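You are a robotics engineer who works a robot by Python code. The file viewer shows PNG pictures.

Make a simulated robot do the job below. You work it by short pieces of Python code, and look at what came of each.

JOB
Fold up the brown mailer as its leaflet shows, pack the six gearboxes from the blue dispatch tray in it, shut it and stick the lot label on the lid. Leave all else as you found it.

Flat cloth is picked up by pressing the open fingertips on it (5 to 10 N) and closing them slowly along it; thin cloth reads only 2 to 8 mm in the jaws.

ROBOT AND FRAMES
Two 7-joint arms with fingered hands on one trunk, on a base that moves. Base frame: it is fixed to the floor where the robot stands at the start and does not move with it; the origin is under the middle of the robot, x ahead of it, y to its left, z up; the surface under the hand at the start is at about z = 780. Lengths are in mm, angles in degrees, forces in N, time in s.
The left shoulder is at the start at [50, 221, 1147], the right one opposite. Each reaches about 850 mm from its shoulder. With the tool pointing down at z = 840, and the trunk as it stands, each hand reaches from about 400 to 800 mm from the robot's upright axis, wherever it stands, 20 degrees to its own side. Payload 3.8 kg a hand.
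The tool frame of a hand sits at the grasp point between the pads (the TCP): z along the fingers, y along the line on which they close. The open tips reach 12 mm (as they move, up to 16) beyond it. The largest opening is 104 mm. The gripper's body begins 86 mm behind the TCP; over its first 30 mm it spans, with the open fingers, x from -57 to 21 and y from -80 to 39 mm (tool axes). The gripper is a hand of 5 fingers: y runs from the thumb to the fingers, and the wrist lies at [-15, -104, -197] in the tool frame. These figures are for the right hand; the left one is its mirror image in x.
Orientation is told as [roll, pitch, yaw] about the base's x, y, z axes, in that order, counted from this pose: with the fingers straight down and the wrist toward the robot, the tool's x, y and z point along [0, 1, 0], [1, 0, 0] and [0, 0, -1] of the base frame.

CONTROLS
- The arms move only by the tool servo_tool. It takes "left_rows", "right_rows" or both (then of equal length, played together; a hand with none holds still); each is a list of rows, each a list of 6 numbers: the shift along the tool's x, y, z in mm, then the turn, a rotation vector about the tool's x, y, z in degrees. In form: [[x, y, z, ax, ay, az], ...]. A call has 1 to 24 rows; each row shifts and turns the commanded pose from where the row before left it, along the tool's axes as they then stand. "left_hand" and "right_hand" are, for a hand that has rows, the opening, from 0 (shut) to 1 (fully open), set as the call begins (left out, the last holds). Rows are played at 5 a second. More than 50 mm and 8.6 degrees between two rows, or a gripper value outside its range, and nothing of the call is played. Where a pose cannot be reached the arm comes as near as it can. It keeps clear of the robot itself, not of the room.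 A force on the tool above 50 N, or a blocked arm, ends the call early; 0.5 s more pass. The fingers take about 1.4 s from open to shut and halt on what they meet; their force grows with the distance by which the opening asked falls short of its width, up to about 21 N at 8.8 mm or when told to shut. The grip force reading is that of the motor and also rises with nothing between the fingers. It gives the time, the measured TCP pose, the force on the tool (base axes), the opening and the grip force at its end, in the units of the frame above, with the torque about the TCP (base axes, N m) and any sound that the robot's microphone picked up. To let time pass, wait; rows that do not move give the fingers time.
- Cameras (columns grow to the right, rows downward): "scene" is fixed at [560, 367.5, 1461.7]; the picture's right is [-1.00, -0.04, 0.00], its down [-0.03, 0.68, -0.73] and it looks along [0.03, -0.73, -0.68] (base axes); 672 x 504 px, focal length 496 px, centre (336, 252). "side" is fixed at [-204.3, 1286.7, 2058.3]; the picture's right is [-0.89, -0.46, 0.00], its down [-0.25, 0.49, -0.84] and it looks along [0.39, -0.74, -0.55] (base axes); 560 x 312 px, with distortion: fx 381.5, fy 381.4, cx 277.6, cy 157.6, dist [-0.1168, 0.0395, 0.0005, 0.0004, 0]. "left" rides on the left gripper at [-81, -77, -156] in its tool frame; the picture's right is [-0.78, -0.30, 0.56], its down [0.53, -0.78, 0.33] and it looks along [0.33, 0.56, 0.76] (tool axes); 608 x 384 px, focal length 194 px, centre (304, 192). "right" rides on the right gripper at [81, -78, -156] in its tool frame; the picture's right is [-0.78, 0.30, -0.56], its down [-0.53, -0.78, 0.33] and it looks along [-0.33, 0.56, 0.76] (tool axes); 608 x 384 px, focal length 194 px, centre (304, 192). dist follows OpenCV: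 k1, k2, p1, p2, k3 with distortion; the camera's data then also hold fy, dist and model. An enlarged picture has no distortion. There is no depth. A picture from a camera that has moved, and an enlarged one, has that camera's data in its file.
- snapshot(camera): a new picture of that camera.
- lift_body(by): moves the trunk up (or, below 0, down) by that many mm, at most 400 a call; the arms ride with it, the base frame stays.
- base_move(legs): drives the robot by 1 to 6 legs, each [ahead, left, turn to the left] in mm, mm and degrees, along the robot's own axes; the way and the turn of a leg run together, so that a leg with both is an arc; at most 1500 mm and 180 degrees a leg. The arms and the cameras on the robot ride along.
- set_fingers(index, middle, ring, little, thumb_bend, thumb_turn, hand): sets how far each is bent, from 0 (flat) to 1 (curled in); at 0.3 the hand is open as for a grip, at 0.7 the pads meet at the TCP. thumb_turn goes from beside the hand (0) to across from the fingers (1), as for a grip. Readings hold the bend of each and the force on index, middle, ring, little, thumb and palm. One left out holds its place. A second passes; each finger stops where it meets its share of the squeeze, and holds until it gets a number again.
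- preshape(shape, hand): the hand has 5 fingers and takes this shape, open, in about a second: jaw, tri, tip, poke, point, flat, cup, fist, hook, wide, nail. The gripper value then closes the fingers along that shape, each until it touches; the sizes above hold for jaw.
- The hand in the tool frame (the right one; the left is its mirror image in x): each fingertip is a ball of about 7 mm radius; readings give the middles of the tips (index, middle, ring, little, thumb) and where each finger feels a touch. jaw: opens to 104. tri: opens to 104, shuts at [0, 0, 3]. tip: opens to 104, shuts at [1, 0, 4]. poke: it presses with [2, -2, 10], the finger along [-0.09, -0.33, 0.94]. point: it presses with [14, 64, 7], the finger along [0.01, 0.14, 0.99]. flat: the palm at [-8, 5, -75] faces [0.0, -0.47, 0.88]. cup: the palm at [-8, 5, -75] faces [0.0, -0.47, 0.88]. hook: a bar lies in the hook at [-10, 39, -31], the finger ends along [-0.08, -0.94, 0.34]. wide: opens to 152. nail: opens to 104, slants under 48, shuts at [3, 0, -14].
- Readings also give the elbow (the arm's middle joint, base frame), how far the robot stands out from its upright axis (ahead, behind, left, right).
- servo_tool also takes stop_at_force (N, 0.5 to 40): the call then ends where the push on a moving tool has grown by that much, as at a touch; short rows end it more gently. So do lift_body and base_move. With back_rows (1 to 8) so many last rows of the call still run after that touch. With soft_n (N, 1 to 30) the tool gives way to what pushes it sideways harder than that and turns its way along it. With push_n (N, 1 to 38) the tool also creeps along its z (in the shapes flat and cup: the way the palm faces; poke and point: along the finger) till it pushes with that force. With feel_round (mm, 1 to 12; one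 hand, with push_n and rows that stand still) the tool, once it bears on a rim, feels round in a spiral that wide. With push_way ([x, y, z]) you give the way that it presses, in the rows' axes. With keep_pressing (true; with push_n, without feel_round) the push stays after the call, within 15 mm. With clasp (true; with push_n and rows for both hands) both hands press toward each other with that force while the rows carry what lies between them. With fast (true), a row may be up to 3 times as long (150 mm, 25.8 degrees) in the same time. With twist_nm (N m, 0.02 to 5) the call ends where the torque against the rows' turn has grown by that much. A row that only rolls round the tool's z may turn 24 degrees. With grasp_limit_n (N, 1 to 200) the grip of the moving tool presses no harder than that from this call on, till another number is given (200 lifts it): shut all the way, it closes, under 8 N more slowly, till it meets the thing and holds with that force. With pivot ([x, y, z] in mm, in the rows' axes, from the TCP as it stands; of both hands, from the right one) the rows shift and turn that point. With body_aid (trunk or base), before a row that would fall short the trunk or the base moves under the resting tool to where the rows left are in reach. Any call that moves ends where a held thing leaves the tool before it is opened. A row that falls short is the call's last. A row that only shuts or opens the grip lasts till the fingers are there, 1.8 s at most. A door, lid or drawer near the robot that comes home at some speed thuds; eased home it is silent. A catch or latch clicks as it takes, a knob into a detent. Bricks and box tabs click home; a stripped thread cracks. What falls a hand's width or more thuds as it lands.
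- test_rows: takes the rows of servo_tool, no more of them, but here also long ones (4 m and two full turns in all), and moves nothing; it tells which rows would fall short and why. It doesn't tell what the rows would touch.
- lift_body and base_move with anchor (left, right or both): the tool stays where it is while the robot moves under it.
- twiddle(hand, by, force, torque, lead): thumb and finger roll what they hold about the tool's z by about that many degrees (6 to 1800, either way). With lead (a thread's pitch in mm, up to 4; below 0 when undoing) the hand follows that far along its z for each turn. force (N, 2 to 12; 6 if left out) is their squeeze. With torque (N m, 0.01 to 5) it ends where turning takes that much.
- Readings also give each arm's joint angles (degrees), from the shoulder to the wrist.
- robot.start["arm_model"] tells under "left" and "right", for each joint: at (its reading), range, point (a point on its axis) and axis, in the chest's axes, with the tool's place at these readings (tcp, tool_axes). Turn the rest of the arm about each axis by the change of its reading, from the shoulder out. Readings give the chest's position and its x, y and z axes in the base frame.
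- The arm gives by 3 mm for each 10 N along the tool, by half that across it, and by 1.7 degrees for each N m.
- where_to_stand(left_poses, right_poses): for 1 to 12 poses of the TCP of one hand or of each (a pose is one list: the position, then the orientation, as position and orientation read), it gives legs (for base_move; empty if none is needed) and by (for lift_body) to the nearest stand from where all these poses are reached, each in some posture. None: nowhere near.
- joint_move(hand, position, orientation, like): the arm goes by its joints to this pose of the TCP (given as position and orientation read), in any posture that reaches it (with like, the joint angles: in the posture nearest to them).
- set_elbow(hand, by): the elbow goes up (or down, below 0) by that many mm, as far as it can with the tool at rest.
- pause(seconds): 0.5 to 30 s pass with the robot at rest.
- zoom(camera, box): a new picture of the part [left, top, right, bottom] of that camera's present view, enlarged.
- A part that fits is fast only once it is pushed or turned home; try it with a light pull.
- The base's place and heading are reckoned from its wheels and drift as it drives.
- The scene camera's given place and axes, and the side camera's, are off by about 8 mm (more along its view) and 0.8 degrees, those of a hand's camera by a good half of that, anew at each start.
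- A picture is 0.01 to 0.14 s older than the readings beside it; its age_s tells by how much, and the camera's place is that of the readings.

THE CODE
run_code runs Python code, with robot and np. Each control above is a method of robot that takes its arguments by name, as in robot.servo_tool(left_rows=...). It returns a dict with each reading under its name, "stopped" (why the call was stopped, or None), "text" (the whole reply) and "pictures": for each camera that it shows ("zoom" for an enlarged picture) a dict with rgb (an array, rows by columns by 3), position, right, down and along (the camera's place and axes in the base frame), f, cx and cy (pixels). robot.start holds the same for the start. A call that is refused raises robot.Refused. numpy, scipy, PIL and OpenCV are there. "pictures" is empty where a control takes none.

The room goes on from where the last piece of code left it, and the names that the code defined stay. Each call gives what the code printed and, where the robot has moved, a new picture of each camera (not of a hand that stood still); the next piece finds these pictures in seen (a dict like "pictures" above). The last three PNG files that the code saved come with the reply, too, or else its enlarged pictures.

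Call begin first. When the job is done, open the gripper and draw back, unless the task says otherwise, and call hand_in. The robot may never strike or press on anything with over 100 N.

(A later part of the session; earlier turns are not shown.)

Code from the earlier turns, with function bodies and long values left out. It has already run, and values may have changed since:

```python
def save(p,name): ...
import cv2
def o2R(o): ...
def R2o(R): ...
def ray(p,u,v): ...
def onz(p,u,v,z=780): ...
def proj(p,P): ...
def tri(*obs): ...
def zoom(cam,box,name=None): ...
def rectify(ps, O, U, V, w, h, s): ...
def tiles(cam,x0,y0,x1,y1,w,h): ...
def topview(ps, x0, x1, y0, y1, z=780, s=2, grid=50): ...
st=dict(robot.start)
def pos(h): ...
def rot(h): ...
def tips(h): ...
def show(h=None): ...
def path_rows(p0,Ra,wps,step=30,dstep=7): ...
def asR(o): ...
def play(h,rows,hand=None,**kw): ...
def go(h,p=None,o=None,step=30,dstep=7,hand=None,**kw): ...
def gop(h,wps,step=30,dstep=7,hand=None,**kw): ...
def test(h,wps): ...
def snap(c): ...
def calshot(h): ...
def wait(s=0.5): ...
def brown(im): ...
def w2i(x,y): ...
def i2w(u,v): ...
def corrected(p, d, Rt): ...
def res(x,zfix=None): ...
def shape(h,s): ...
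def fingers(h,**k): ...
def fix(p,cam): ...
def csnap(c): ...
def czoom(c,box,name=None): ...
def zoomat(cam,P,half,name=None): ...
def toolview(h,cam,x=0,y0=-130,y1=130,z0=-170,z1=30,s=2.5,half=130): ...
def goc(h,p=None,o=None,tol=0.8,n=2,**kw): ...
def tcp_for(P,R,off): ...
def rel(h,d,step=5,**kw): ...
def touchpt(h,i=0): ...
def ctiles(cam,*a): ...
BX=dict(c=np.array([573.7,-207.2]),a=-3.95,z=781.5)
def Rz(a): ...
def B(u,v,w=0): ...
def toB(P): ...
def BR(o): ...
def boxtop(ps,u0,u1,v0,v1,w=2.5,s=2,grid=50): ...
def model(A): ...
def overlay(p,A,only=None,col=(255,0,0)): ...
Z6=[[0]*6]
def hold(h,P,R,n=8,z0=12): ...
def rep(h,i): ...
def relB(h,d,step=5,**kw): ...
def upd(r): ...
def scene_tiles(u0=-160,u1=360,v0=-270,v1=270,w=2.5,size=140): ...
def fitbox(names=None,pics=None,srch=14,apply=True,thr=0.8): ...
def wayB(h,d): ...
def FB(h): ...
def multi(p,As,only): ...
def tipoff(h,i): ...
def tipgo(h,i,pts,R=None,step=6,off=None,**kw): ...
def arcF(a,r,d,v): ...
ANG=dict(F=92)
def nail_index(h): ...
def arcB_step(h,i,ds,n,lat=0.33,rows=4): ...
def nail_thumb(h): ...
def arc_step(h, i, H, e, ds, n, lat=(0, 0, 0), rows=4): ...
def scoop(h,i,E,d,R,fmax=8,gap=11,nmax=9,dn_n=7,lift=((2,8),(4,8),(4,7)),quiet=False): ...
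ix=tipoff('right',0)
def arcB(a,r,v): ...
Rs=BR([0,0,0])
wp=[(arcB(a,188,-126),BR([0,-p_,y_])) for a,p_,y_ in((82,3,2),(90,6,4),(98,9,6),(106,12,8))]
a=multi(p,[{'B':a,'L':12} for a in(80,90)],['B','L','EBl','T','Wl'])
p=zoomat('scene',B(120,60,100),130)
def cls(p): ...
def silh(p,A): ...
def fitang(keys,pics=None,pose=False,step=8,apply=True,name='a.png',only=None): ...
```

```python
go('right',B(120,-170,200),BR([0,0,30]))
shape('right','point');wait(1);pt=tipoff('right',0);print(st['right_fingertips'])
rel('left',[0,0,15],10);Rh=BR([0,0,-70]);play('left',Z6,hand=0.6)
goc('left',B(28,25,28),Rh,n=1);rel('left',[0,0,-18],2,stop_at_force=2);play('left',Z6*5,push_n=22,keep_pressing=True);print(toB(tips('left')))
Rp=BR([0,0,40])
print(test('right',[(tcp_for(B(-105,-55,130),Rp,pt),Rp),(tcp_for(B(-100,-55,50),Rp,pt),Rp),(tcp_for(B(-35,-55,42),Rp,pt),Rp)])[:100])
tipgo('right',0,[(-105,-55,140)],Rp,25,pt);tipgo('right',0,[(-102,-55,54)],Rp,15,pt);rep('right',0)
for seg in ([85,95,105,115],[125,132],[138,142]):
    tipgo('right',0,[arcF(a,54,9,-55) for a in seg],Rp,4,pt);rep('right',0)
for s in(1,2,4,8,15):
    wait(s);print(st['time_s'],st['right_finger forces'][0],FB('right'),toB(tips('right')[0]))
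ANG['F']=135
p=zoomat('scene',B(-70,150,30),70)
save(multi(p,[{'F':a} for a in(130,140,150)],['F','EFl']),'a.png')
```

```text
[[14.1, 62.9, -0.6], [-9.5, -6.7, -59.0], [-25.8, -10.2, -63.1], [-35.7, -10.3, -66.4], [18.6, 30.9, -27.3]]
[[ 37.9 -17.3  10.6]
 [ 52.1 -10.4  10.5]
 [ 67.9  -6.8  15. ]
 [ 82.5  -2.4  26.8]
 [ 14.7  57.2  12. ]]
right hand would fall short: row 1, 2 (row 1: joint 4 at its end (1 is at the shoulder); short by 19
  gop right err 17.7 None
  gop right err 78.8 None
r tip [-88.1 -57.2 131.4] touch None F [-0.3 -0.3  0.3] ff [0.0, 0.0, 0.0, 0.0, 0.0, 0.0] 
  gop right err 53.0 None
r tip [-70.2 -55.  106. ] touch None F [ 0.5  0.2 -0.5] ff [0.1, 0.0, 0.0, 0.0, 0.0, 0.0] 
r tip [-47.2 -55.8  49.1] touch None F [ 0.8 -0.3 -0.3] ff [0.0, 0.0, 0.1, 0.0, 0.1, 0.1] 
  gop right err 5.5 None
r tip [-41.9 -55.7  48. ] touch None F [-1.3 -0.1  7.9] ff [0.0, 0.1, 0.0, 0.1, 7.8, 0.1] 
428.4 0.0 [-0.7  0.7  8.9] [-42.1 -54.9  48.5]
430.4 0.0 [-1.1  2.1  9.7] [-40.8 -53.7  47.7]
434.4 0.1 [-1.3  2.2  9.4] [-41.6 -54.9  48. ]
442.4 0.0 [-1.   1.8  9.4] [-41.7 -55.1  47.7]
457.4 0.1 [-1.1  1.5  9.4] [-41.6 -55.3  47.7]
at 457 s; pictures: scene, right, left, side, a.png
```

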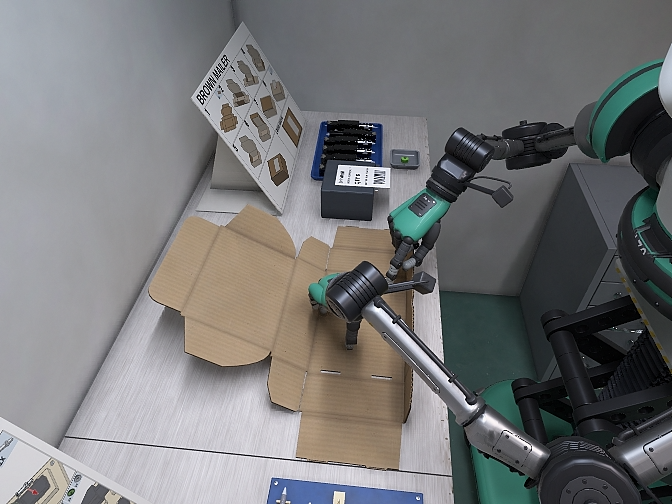

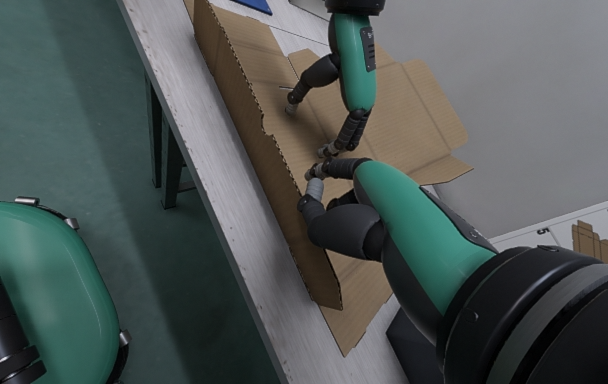

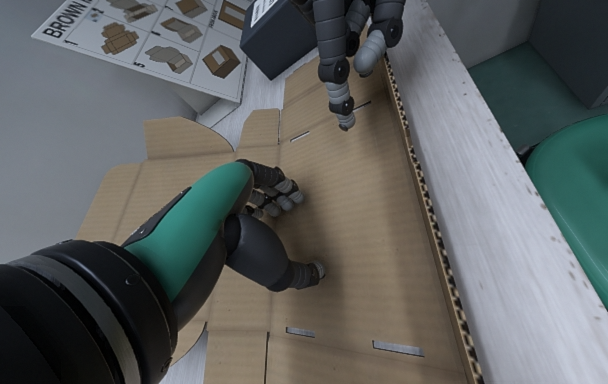

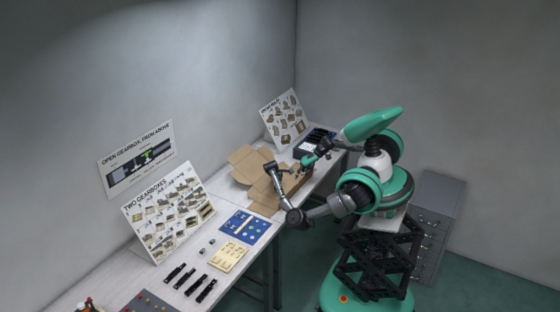

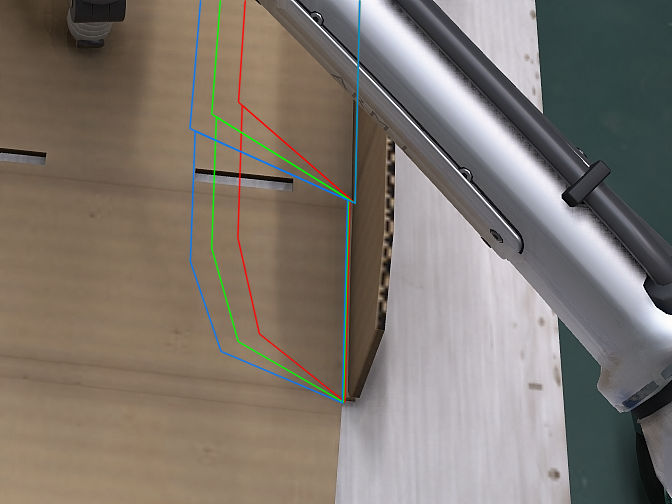

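```python
import re
class Short(Exception): pass
def check(h,rows,tol=3):
    # coarse pre-check of the first 24 rows
    t=robot.test_rows(**{h+'_rows':rows[:24]})['text']
    if t.startswith('every'): return
    m=[float(x) for x in re.findall(r'short by ([\d.]+) mm',t)]
    if not m or max(m)>tol: raise Short(t.split('\n')[0])
def play(h,rows,hand=None,chk=True,**kw):
    r=None
    for i in range(0,len(rows),24):
        if chk and np.abs(rows[i:i+24]).sum()>3: check(h,rows[i:i+24])
        a={h+'_rows':rows[i:i+24]}
        if hand is not None: a[h+'_hand']=hand
        r=upd(robot.servo_tool(**a,**kw))
        if r['stopped']: break
    return r
def settle_fingers(h,n=5):
    for k in range(n):
        b=np.array(st[h+'_bend']);wait(0.7)
        if abs(b-st[h+'_bend']).max()<0.015: break
def nail_thumb(h):
    shape(h,'nail');settle_fingers(h);play(h,Z6*2,hand=0.44);fingers(h,index=0.9);settle_fingers(h);print(st[h+'_fingertips'],st[h+'_bend'])
rel('right',[30,0,70],15)
ANG['F']=82
rel('left',[0,0,15],10);Rh=BR([0,0,-65])
goc('left',B(22,55,28),Rh,n=1);rel('left',[0,0,-18],2,stop_at_force=2);play('left',Z6*5,push_n=22,keep_pressing=True);print(toB(tips('left')))
go('right',B(-20,-90,130),BR([0,0,15]))
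nail_thumb('right');thr=tipoff('right',4)
fitbox(['il1','il2','ir1','ir2','s3','s4','s1','s2'])
Rp=BR([0,0,8])
print(test('right',[(tcp_for(B(*q),Rp,thr),Rp) for q in[(-105,-40,100),(-102,-40,54),(-35,-40,42)]])[:100])
fitang(['F','B','L','Wr']);
```

```text
[[34.5 16.8  9.3]
 [48.4 24.9  9.8]
 [63.5 29.9 13.4]
 [77.8 35.6 25. ]
 [ 4.9 90.  11.1]]
[[4.4, -16.0, -38.0], [-7.6, -3.9, -47.7], [-25.6, -7.0, -54.9], [-36.7, -7.8, -62.0], [1.0, -31.0, -14.9]] [0.9, 0.93, 0.95, 0.96, 0.39, 1.0]
fit [ 531.6 -199.6   -5. ] {'il1': 0.1, 'il2': 0.2, 'ir1': 0.0, 'ir2': 0.1, 's3': 0.5, 's4': 0.8, 's1': 0.1, 's2': 0.2}
every row is in reach
right fingertips at the last pose, as now bent (base frame): [[508.0, -232.0, 
fitang {'F': 87.0, 'B': 30.0, 'L': -2.5, 'Wr': 64.3} [ 531.6 -199.6] -5.0 cost 6395
at 473 s; pictures: scene, right, left, side, a.png
```

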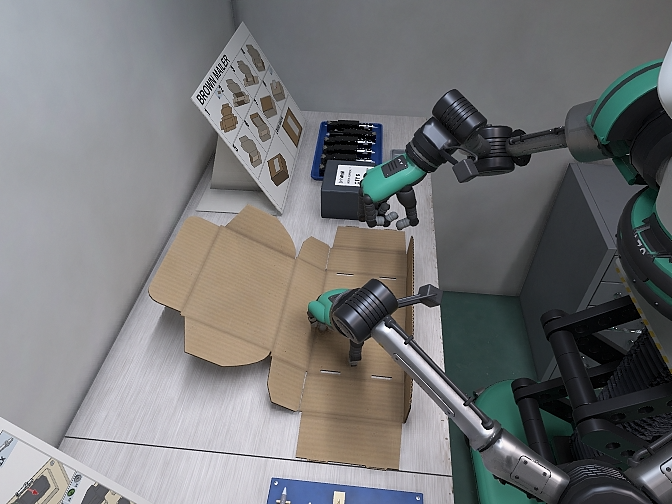

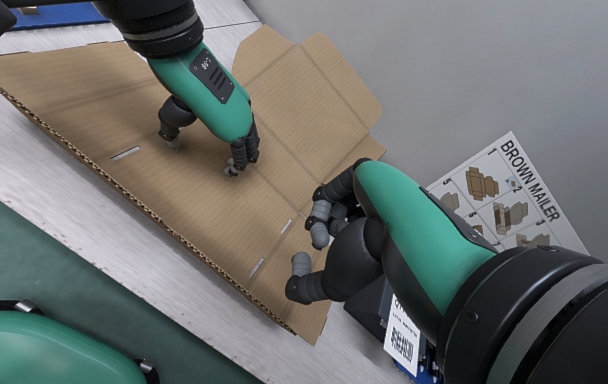

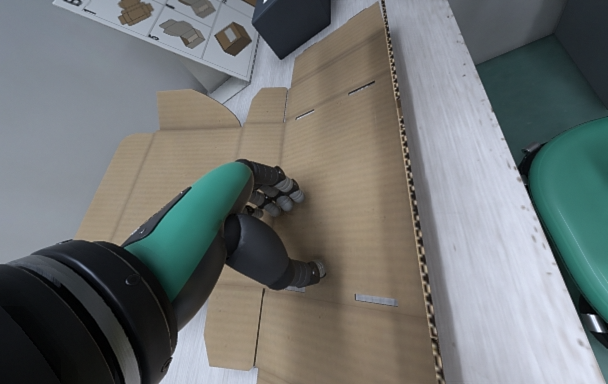

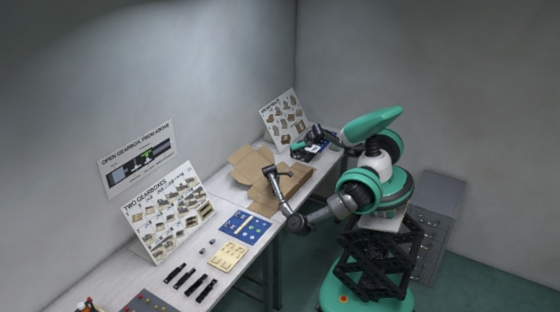

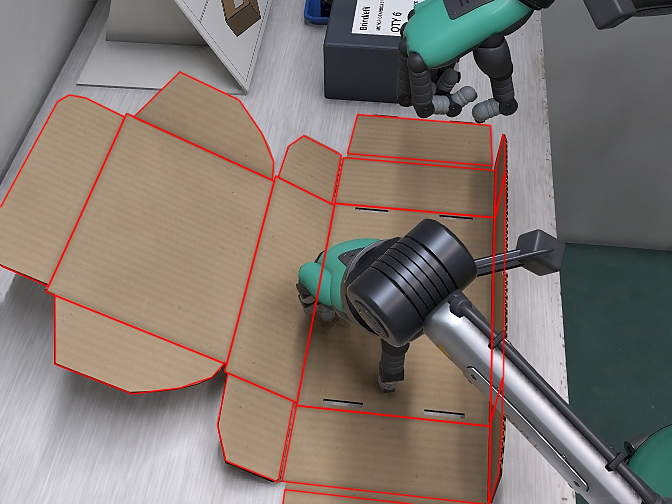

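```python
tipgo('right',4,[(-105,-40,110),(-102,-40,55)],Rp,15,thr)
for seg in ([85,92],[100],[108],[116]):
    tipgo('right',4,[arcF(a,54,10,-40) for a in seg],Rp,4,thr);rep('right',4)
for s in(2,8):
    wait(s);print(st['time_s'],st['right_finger forces'][4],FB('right'))
tipgo('right',4,[arcF(a,54,10,-40) for a in (105,90,75)],Rp,6,thr)
fitang(['F'],[zoomat('scene',B(-70,0,30),120)],name=None)
tipgo('right',4,[(-103,-40,110),(0,-100,200)],Rp,20,thr)
fitang(['F'],[zoomat('scene',B(-70,0,30),120)]);
```

```text
r tip [-85.2 -40.3  54.7] touch [-77.8 -40.6  54.7] F [ 0.3 -1.4 -0.3] ff [0.0, 0.0, 0.0, 0.1, 0.5, 0.0] 
r tip [-76.8 -39.8  56.1] touch [-70.6 -39.4  55.2] F [-0.8 -0.2 -0.5] ff [0.0, 0.0, 0.0, 0.0, 1.0, 0.1] 
r tip [-70.3 -42.6  55.7] touch [-64.4 -43.8  49.8] F [-1.3  0.4  0. ] ff [0.1, 0.1, 0.1, 0.0, 1.6, 0.1] 
r tip [-65.6 -39.7  54.3] touch [-60.4 -42.5  46.6] F [-3.  -0.6 -0.4] ff [0.0, 0.0, 0.0, 0.1, 2.1, 0.0] 
481.9 2.0 [-1.8 -0.7  0.6]
489.9 1.6 [-1.7 -0.4  0.5]
fitang {'F': 80.8} [ 531.6 -199.6] -5.0 cost 10148
fitang {'F': 81.8} [ 531.6 -199.6] -5.0 cost 9812
at 495 s; pictures: scene, right, side, a.png
```

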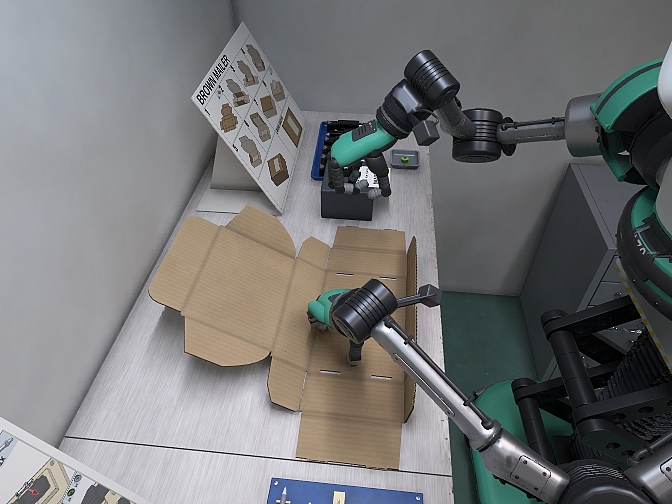

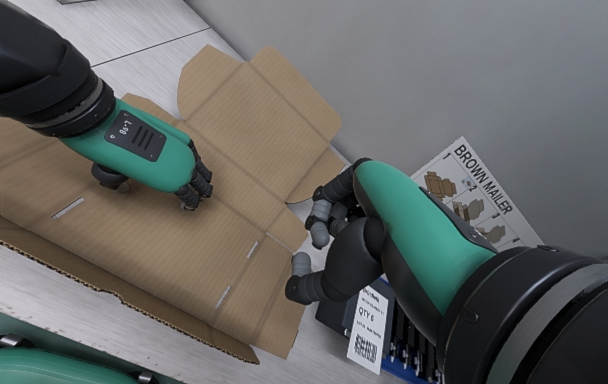

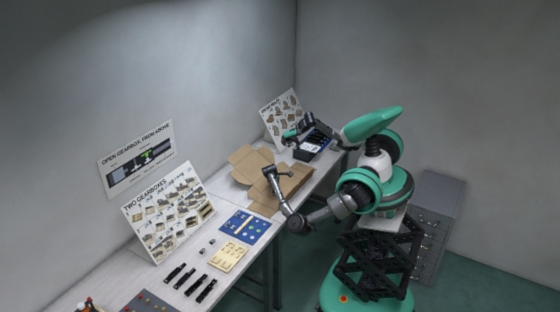

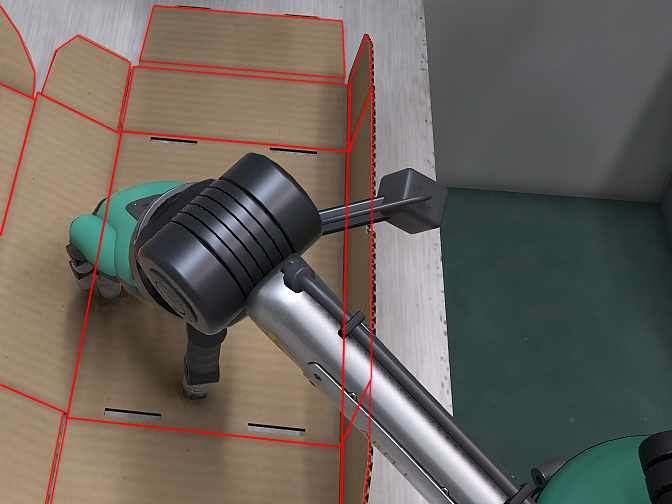

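```python
tipgo('right',4,[(-105,-40,120),(-102,-40,59)],Rp,20,thr)
tipgo('right',4,[arcF(a,56,10,-40) for a in (85,95,105,115,125,134)],Rp,4,thr);rep('right',4)
for s in(1,2,4,8,15):
    wait(s);print(st['time_s'],st['right_finger forces'][4],FB('right'),toB(tips('right')[4]))
tipgo('right',4,[arcF(a,57,10,-40) for a in (120,105,95)]+[(-88,-40,66),(-88,-40,110)],Rp,6,thr)
for s in(0,5,15,30,30):
    if s: wait(s)
    print(st['time_s'],end=' ');fitang(['F'],[zoomat('scene',B(-70,0,30),120)],step=2)
```

```text
gop right err 4.1 None
r tip [-47.5 -38.4  49.5] touch [-40.9 -41.9  40.2] F [-4.5 -0.1  1. ] ff [0.0, 0.1, 0.0, 0.0, 4.5, 0.0] 
502.9 4.3 [-4.6  0.2  1.7] [-47.3 -38.4  49.5]
504.9 3.9 [-4.2  0.2  1.4] [-47.2 -38.5  49.5]
508.9 3.4 [-3.9  0.3  1.3] [-47.  -38.4  49.5]
516.9 2.9 [-3.   0.2  1.2] [-46.  -39.   50.2]
531.9 3.5 [-3.   0.1  1.3] [-45.9 -39.   50.2]
535.8 fitang {'F': 184.8} [ 531.6 -199.6] -5.0 cost 8386
540.8 fitang {'F': 184.8} [ 531.6 -199.6] -5.0 cost 8240
555.8 fitang {'F': 184.8} [ 531.6 -199.6] -5.0 cost 8268
585.8 fitang {'F': 184.8} [ 531.6 -199.6] -5.0 cost 8206
615.8 fitang {'F': 184.8} [ 531.6 -199.6] -5.0 cost 8450
at 616 s; pictures: scene, right, side, a.png
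```

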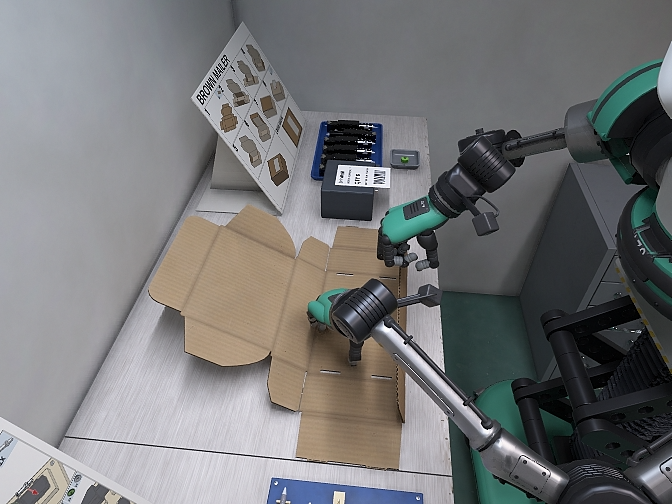

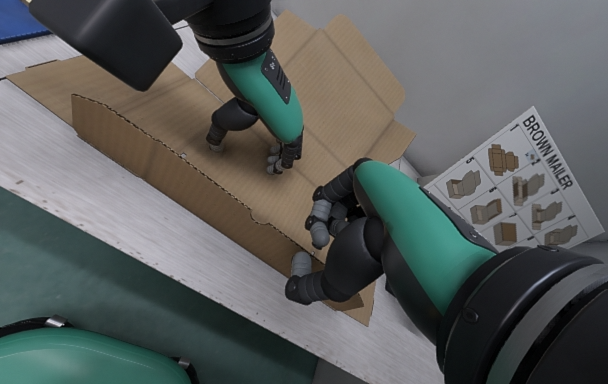

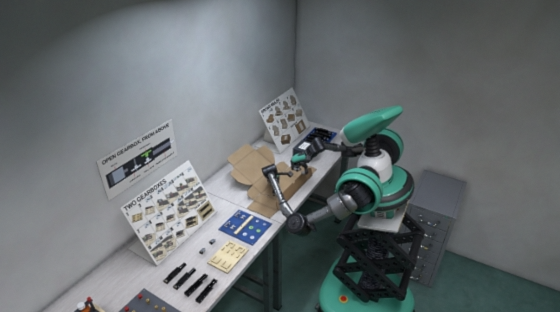

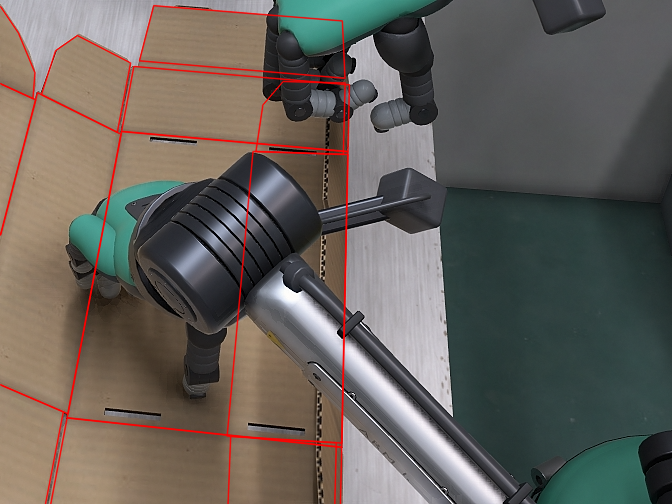

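```python
def pixang(p,u,v,key,panel,i0,i1,rng):
    # angle of 'key' for which edge i0-i1 of the panel passes through the pixel
    best=None
    for a in np.arange(*rng,0.25):
        q=proj(p,model(dict(ANG,**{key:a}))[panel][[i0,i1]]);d=q[1]-q[0]
        e=abs(d[0]*(v-q[0][1])-d[1]*(u-q[0][0]))/np.linalg.norm(d)
        if best is None or e<best[0]: best=(e,a)
    return best[1]
p=zoomat('scene',B(-70,0,30),120);print(pixang(p,321,470,'F','F',1,2,(60,140)))
ANG['F']=105
shape('right','nail');settle_fingers('right');play('right',Z6*2,hand=0.44);ix=tipoff('right',0);print(st['right_fingertips'])
Rp=BR([0,0,5])
tipgo('right',0,[(-42,-40,105),(-44,-40,52)],Rp,15,ix);rep('right',0)
tipgo('right',0,[arcF(a,52,-8.5,-40) for a in (108,100,90,80,72,67)],Rp,4,ix);rep('right',0)
for s in(2,8,12):
    wait(s);print(st['time_s'],st['right_finger forces'][0],FB('right'),toB(tips('right')[0]))
tipgo('right',0,[arcF(a,52,-8.5,-40) for a in (80,95,108)],Rp,5,ix);rep('right',0)
p=zoomat('scene',B(-70,150,30),70)
save(multi(p,[{'F':a} for a in(80,90,100)],['F','EFl']),'a.png')
```

```text
104.0
[[1.1, 29.7, -13.5], [-8.5, -4.5, -46.9], [-25.6, -7.0, -54.9], [-35.8, -8.1, -62.3], [1.2, -31.3, -14.5]]
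r tip [-44.  -40.2  55. ] touch None F [-0.2  0.1  3.2] ff [0.1, 3.2, 0.0, 0.0, 0.1, 0.1] 
r tip [-89.7 -40.7  52.3] touch None F [0.5 1.9 3.6] ff [0.2, 3.3, 0.0, 0.1, 0.1, 0.0] 
627.5 0.0 [0.3 0.4 2.6] [-90.8 -39.6  50.6]
635.5 0.0 [-0.3 -0.2  2.6] [-90.4 -39.5  50.9]
647.5 0.0 [-0.2  0.2  2.4] [-90.5 -39.1  51.1]
  gop right err 6.2 None
r tip [-52.3 -40.8  54.9] touch None F [ 1.1  1.  17.2] ff [0.1, 16.0, 0.1, 0.1, 0.1, 0.1]
at 650 s; pictures: scene, right, side, a.png
```

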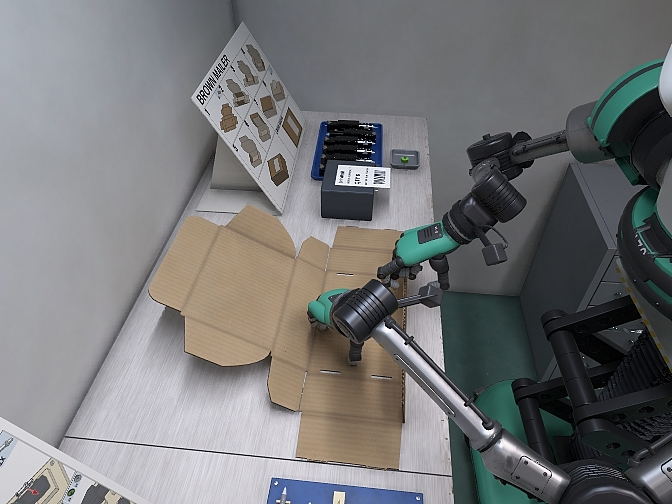

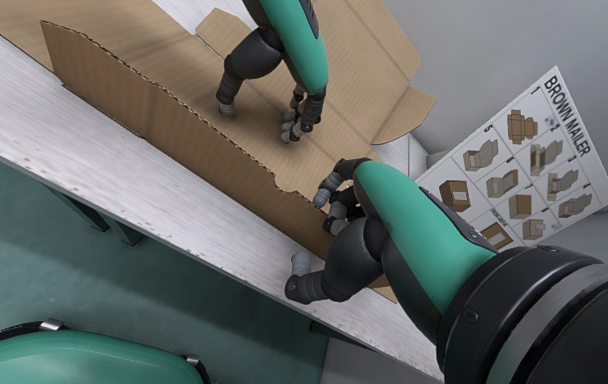

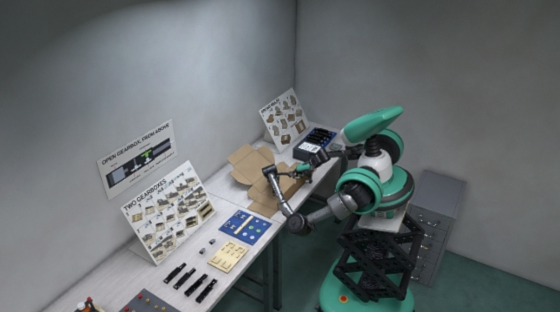

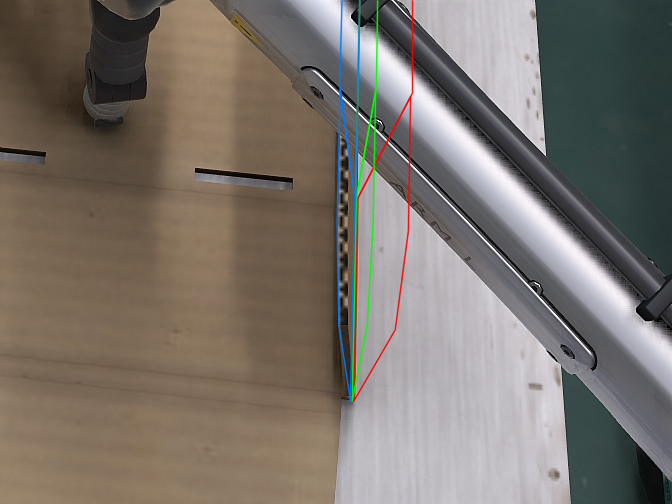

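```python
rel('right',[0,0,45],8);wait(3)
fitbox(['il1','il2','ir1','ir2','s3','s4','s1','s2'])
p=zoomat('scene',B(-70,150,30),70)
save(multi(p,[{'F':a} for a in(80,90,100)],['F','EFl']),'a.png')
```

```text
fit [ 531.9 -199.8   -4.9] {'il1': 0.1, 'il2': 0.1, 'ir1': 0.3, 's3': 0.1, 's4': 0.6, 's1': 0.2, 's2': 0.2}
at 654 s; pictures: scene, right, side, a.png
```

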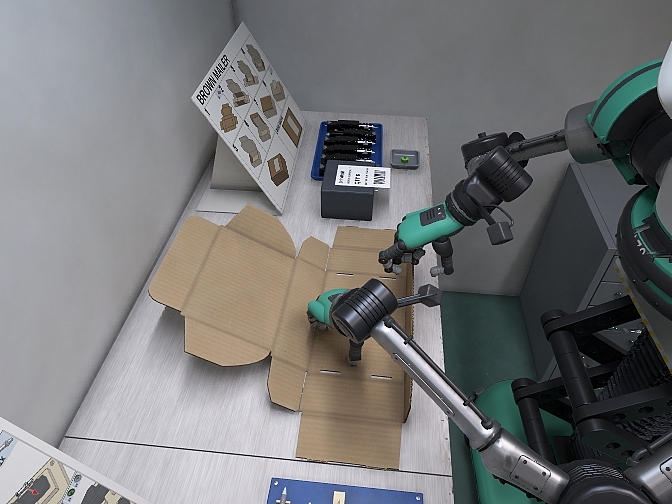

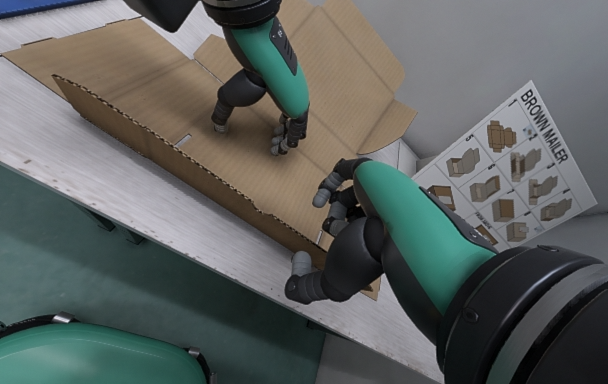

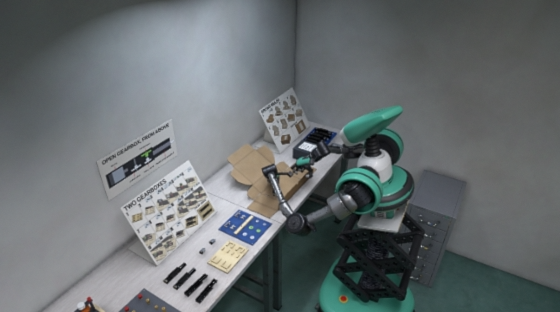

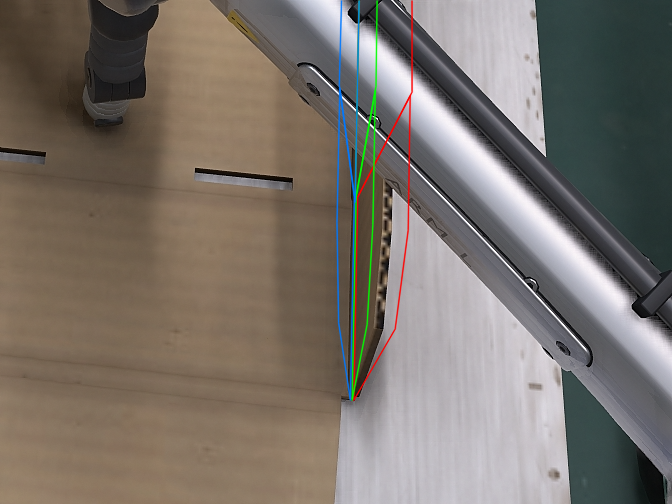

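```python
ANG['F']=87
def hook_index(h):
    shape(h,'nail');settle_fingers(h);play(h,Z6*2,hand=0.44)
    fingers(h,middle=0,ring=0,little=0,thumb_turn=0.3,thumb_bend=0.0);wait(3);settle_fingers(h,8);print(st[h+'_fingertips'])
rel('left',[0,0,90],20);Rh=BR([0,0,-55])
go('left',B(-5,215,100),Rh);play('left',Z6,hand=0.6)
hold('left',B(-5,214,15),Rh,n=24);print(toB(tips('left')))
go('right',B(120,-40,230),BR([0,-10,0]))
hook_index('right');ix=tipoff('right',0)
fitbox(['ir1','ir2','s3','s4','s1','s2'])
fitang(['B','L','T','Wr']);
T=model(ANG)['T'];print(toB(T[[3,4]]))
for pt_ in(-10,-18):
    R_=BR([0,pt_,0]);print(test('right',[(tcp_for(B(*arcB(22,283,-20)),R_,ix),R_)])[:90])
```

```text
L p [545.    8.2 794.8] o [  0.4  -0.2 -59.5] F [-1.1 -1.3 24.5] w 63.6 ff [1.2, 5.9, 0.0, 0.1, 17.1, 0.0] t 664.3 
[[ 13.6 174.3  10.8]
 [ 25.6 184.2  10.5]
 [ 39.8 192.   15. ]
 [ 52.8 200.1  26.7]
 [-28.2 241.3  11.5]]
[[0.6, 30.2, -14.1], [-10.6, 105.6, -20.0], [-32.9, 100.1, -25.7], [-52.6, 76.1, -36.5], [91.9, -61.1, -50.2]]
fit [ 531.7 -199.8   -5. ] {'ir1': 0.1, 'ir2': 0.1, 's3': 0.1, 's4': 0.1, 's1': 0.1, 's2': 0.1}
fitang {'B': 30.5, 'L': -3.0, 'T': 3.3, 'Wr': 63.0} [ 531.7 -199.8] -4.97 cost 2807
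[[315.5 -80.  133.4]
 [315.5  80.  133.4]]
right hand would fall short: row 1 (row 1: the arm is stretched; short by 36.0 mm and 0.0 
right hand would fall short: row 1 (row 1: the arm is stretched; short by 13.0 mm and 0.0
at 678 s; pictures: scene, right, left, side, a.png
```

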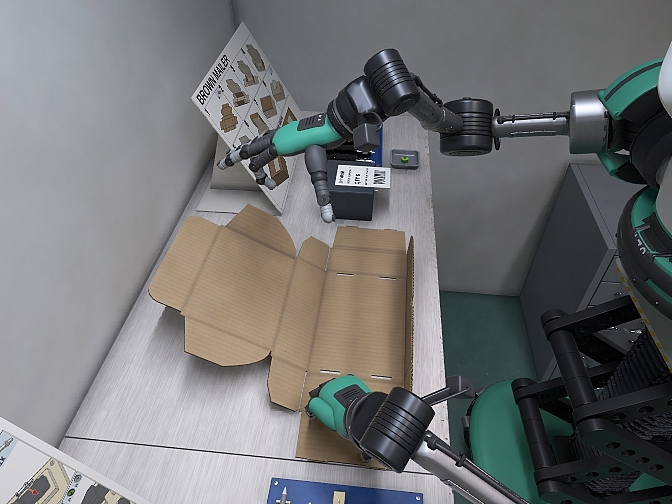

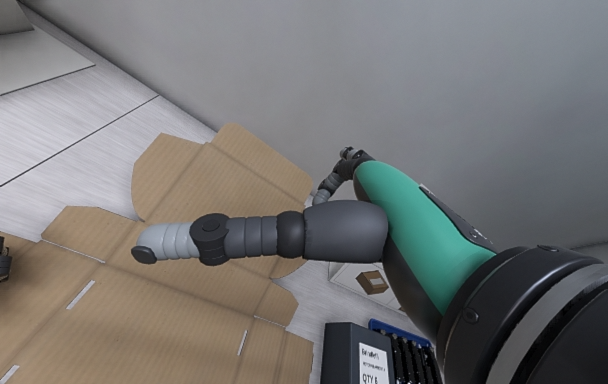

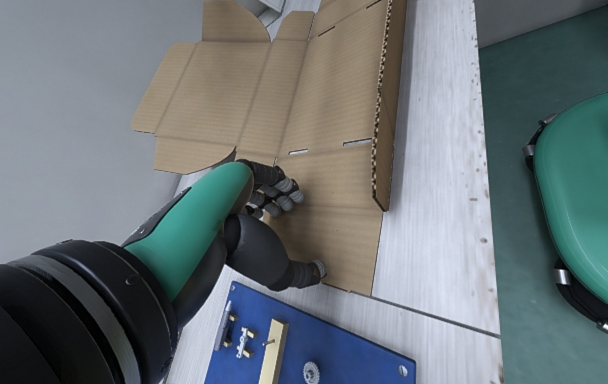

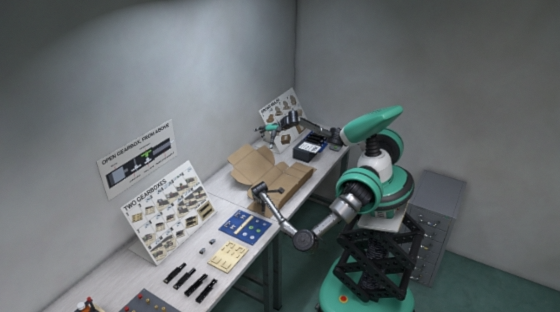

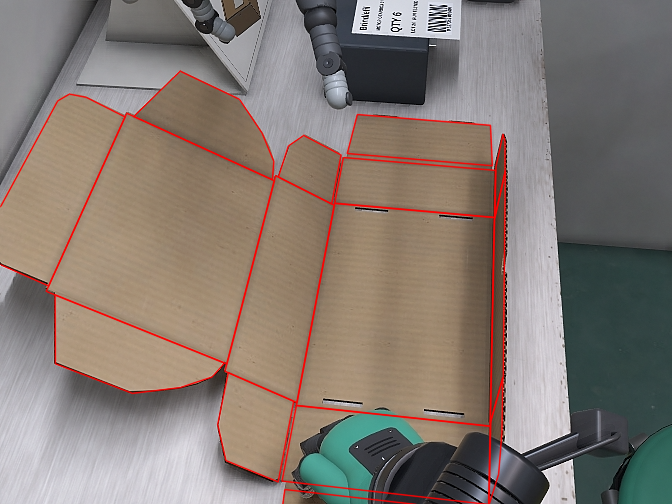

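```python
fingers('right',middle=0.25,ring=0.27,little=0.3);settle_fingers('right');print(st['right_fingertips']);ix=tipoff('right',0)
for pt_,v_ in((-15,-45),(-20,-45),(-20,-60)):
    R_=BR([0,pt_,0]);print(pt_,v_,test('right',[(tcp_for(B(*q),R_,ix),R_) for q in[(327,v_,150),(327,v_,116)]])[:90])
wp=[(arcB(a,262,-30),BR([0,-p_,y_])) for a,p_,y_ in((40,10,0),(60,5,0),(80,8,0),(100,15,5),(115,20,10),(130,20,20))]
print(test('right',[(tcp_for(B(*q),R_,ix),R_) for q,R_ in wp])[:250])
```

```text
[[2.8, 29.7, -13.9], [-11.7, 68.7, 2.5], [-28.2, 63.1, -1.2], [-43.4, 56.4, -18.4], [91.7, -63.1, -49.8]]
-15 -45 every row is in reach
right fingertips at the last pose, as now bent (base frame): [[853.0
-20 -45 every row is in reach
right fingertips at the last pose, as now bent (base frame): [[853.0
-20 -60 every row is in reach
right fingertips at the last pose, as now bent (base frame): [[852.0
right hand would fall short: row 6 (row 6: joint 4 at its end (1 is at the shoulder); short by 26.0 mm and 4.0 degrees; the last pose is in reach with the trunk moved by 100.0 mm; with body_aid the robot looks for a place from which the rows are in r
at 681 s; pictures: scene, side
```

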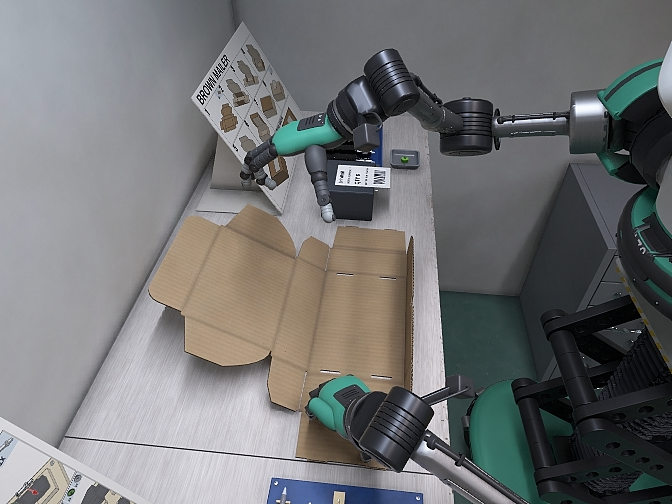

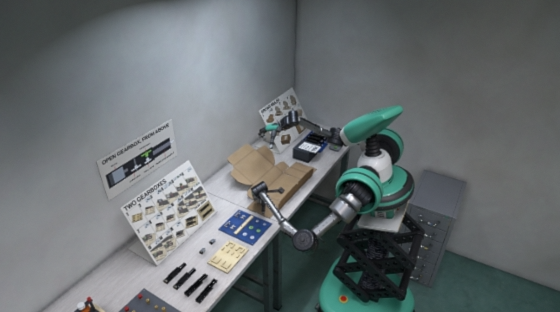

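```python
R_=BR([0,-16,0])
tipgo('right',0,[(300,-45,190),(328,-45,155)],R_,20,ix);tipgo('right',0,[(328,-45,115)],R_,8,ix);rep('right',0)
tipgo('right',0,[arcB(26,262,-45)],R_,4,ix);rep('right',0)
for seg in ([(30,14),(35,11),(40,8)],[(46,5),(52,3),(58,3)],[(64,3),(70,5),(76,6)]):
    tipgo('right',0,[(arcB(a,261,-45),BR([0,-p_,0])) for a,p_ in seg],None,8,ix);rep('right',0)
    if touchpt('right',0) is None: break
ANG.update(B=68,L=10)
fitang(['B','L','T'],[zoomat('scene',B(80,0,120),190)]);
```

```text
r tip [328.8 -44.9 115.3] touch None F [ 0.5  0.3 -0.3] ff [0.0, 0.0, 0.0, 0.1, 0.0, 0.0] 
r tip [313.5 -44.9 117. ] touch None F [0.1 0.1 0.3] ff [0.2, 0.0, 0.0, 0.0, 0.0, 0.1] 
r tip [276.5 -46.5 170.6] touch None F [ 0.6 -0.  -0.3] ff [0.2, 0.0, 0.1, 0.0, 0.0, 0.0] 
fitang {'B': 41.8, 'L': -0.0, 'T': 2.3} [ 531.7 -199.8] -4.97 cost 4357
at 690 s; pictures: scene, right, side, a.png
```

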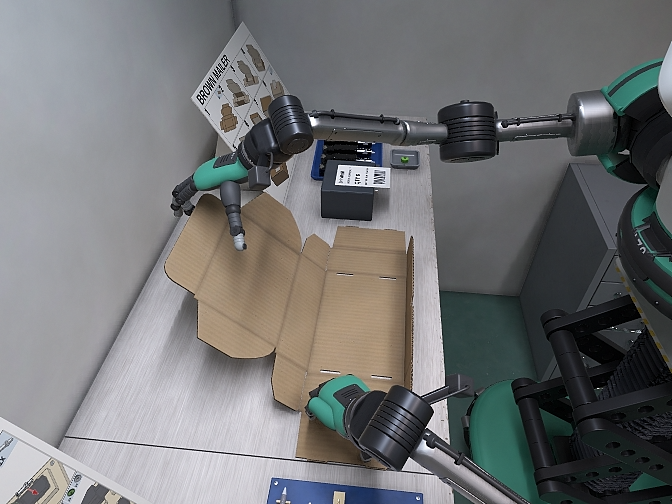

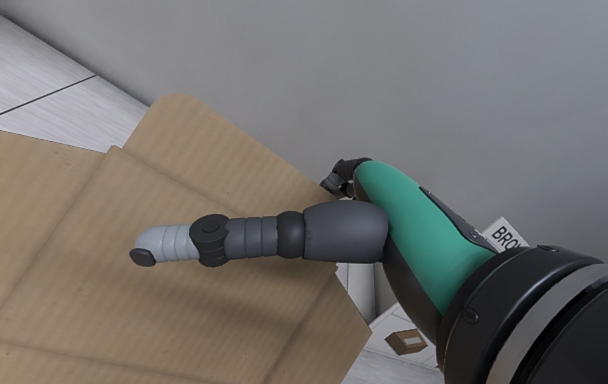

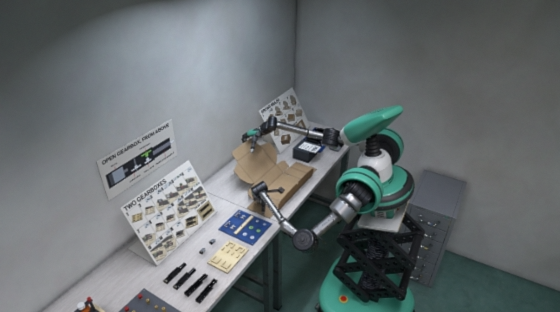

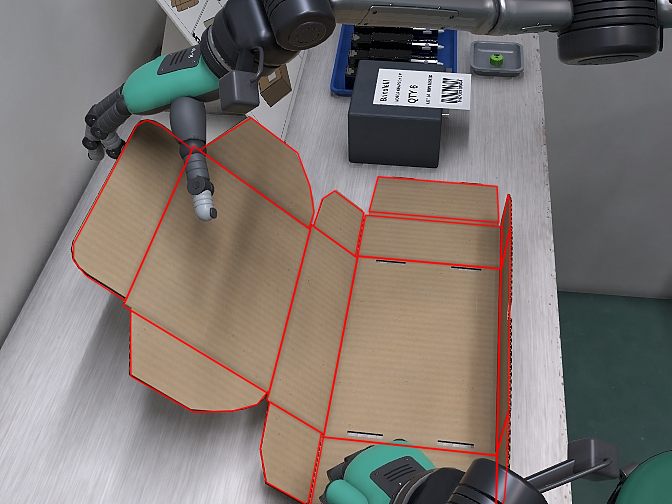

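```python
for seg in ([(46,5),(52,3),(58,3)],[(64,3),(70,5),(76,6),(82,8)]):
    tipgo('right',0,[(arcB(a,260,-42),BR([0,-p_,0])) for a,p_ in seg],None,8,ix);rep('right',0)
ANG.update(B=76,L=10)
fitang(['B','L','T'],[zoomat('scene',B(80,0,120),190)]);
r=upd(robot.lift_body(by=80,anchor='both'));print(r['stopped']);show();rep('right',0)
wp=[(arcB(a,259,v_),BR([0,-p_,y_])) for a,p_,y_,v_ in((92,10,0,-35),(102,12,3,-25),(112,14,6,-15),(122,15,10,-5),(132,15,14,5))]
print(test('right',[(tcp_for(B(*q),R_,ix),R_) for q,R_ in wp])[:250])
```

```text
r tip [214.8 -39.6 220.5] touch [209.  -39.6 223. ] F [-0.4 -0.4  0.8] ff [0.6, 0.1, 0.0, 0.0, 0.1, 0.0] 
r tip [112.9 -45.1 259.4] touch [107.2 -45.2 259.2] F [ 1.2  0.4 -0.9] ff [0.8, 0.0, 0.1, 0.1, 0.0, 0.0] 
fitang {'B': 76.5, 'L': 9.3, 'T': 2.8} [ 531.7 -199.8] -4.97 cost 2028
None
L p [546.2   8.9 794.4] o [  0.2  -0.7 -59.9] F [-2.7  0.  24.3] w 61.1 ff [0.0, 7.5, 0.1, 0.1, 17.5, 0.0] t 698.3 
R p [ 612.2 -254.3 1021.4] o [-0.1 -7.7 -5.3] F [0.9 0.4 0.2] w 120.0 ff [0.7, 0.0, 0.0, 0.0, 0.0, 0.0] t 698.3 
r tip [112.5 -45.2 259.4] touch [104.9 -45.  259.9] F [0.9 0.5 0.2] ff [0.7, 0.0, 0.0, 0.0, 0.0, 0.0] 
every row is in reach
right fingertips at the last pose, as now bent (base frame): [[436.0, -187.0, 974.0], [480.0, -194.0, 969.0], [477.0, -211.0, 971.0], [468.0, -227.0, 987.0], [323.0, -115.0, 987.0]]
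at 698 s; pictures: scene, right, side, a.png
```

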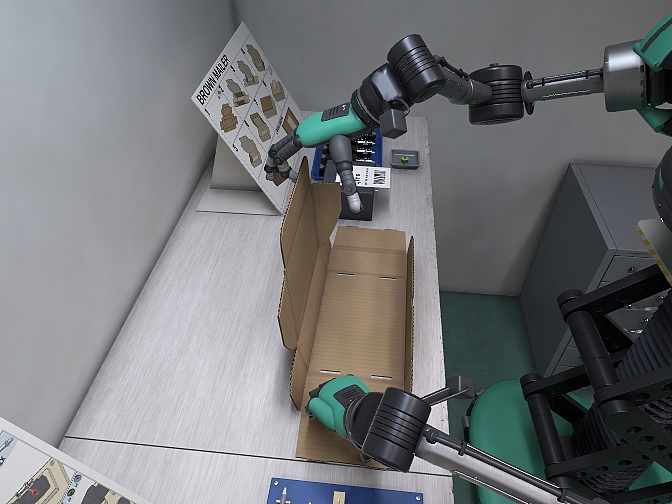

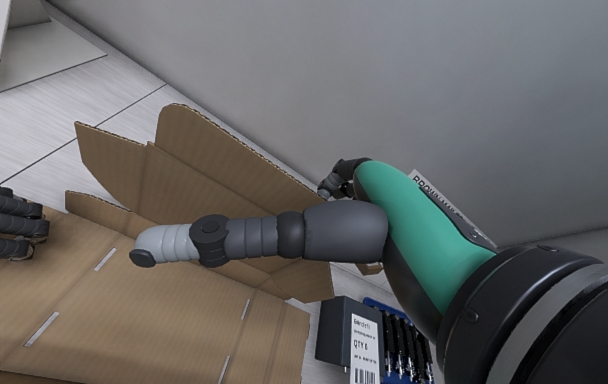

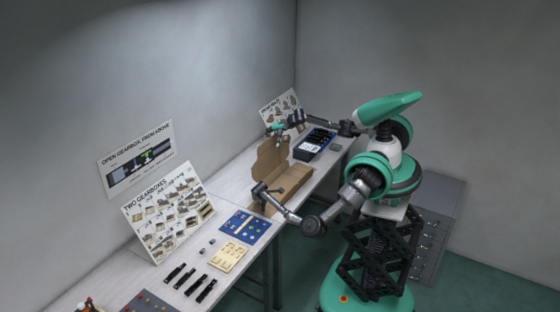

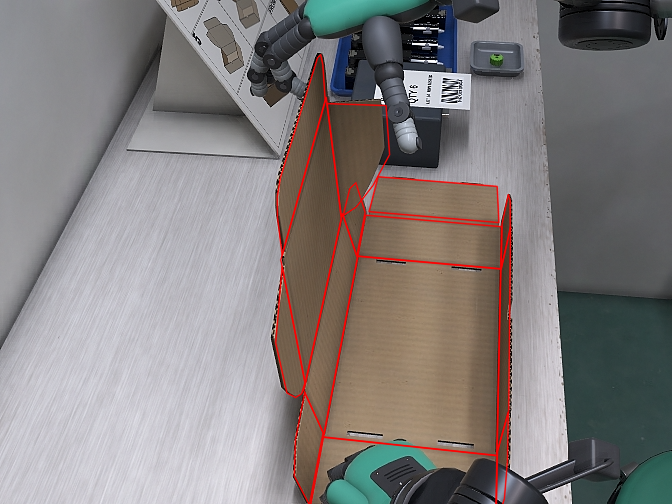

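```python
def wpB(a):
    k=np.clip((a-82)/48,0,1);return (arcB(a,259,-43+15*k),BR([0,-8-4*k,10*k]))
print(test('right',[(tcp_for(B(*q),R_,ix),R_) for q,R_ in map(wpB,(92,105,118,130))])[:150])
for seg in ([88,94,100,106],[112,118,123,128]):
    tipgo('right',0,[wpB(a) for a in seg],None,8,ix);rep('right',0)
ANG.update(B=120,L=12)
p=zoomat('scene',B(0,50,120),150)
save(multi(p,[{'B':a,'L':130-a+1} for a in(115,122)],['B','L','EBl','T','Wl']),'a.png')
print(st['left_finger forces'])
```

```text
every row is in reach
right fingertips at the last pose, as now bent (base frame): [[440.0, -220.0, 980.0], [483.0, -230.0, 972.0], [479.0, -247.0, 97
r tip [  3.5 -36.  251.4] touch [ -2.8 -36.7 248.1] F [-0.  -0.7  1. ] ff [0.7, 0.1, 0.0, 0.1, 0.0, 0.0] 
r tip [-81.9 -28.9 206.9] touch [-84.7 -26.5 197.8] F [ 0.2  0.2 -0.3] ff [0.8, 0.0, 0.1, 0.1, 0.0, 0.0] 
[0.2, 6.6, 0.3, 0.0, 17.3, 0.1]
at 705 s; pictures: scene, right, left, side, a.png
```

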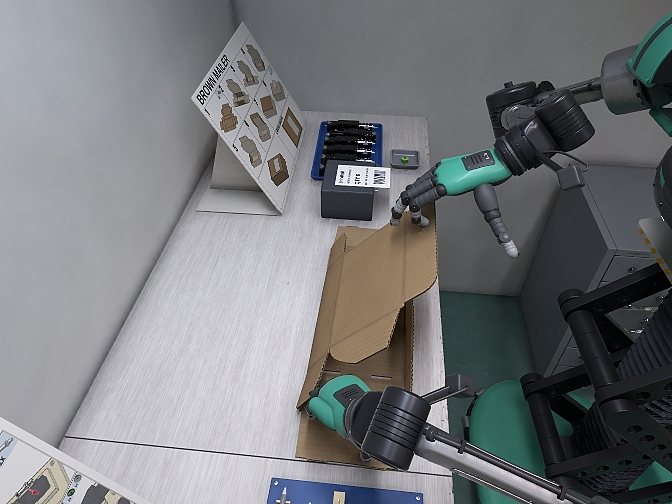

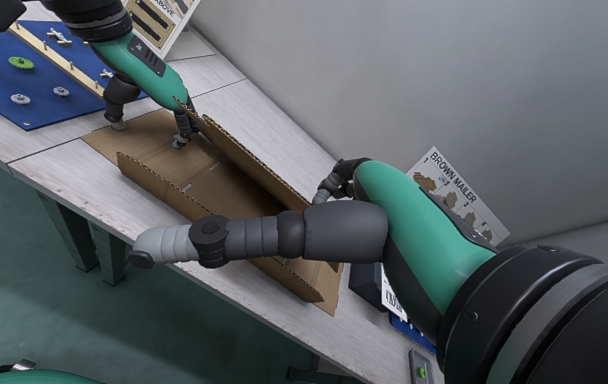

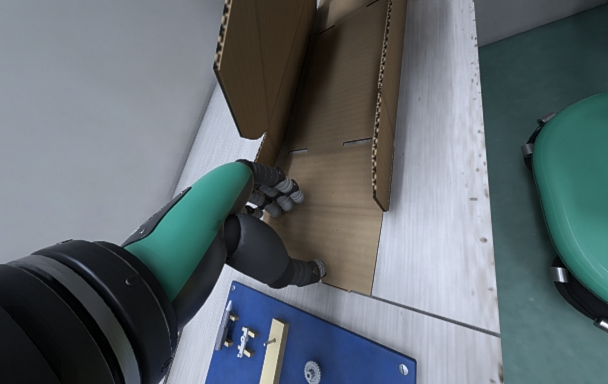

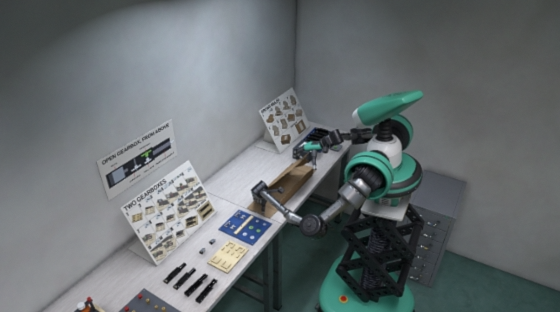

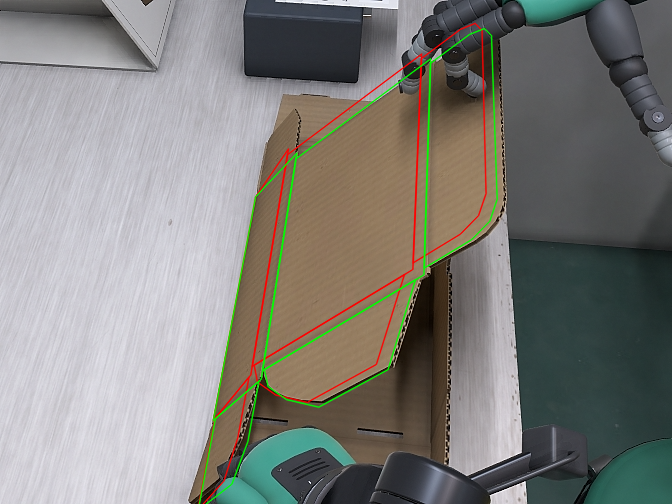

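```python
wait(15);rep('right',0)
tipgo('right',0,[wpB(a) for a in (120,110,100,90,82,74)],None,8,ix);rep('right',0);wait(2)
ANG.update(B=85,L=3)
fitang(['B','L','T','Wl'],[zoomat('scene',B(80,0,120),190)]);
```

```text
r tip [-82.9 -28.1 206.7] touch [-84.6 -26.9 198.5] F [0.3 0.8 0.7] ff [0.6, 0.1, 0.0, 0.1, 0.1, 0.1] 
r tip [149.7 -42.5 249. ] touch None F [ 1.1 -1.1  1.7] ff [0.1, 0.0, 0.0, 0.1, 1.2, 0.1] 
fitang {'B': 91.2, 'L': 0.7, 'T': 2.3, 'Wl': 2.0} [ 531.7 -199.8] -4.97 cost 2943
at 730 s; pictures: scene, right, left, side, a.png
```

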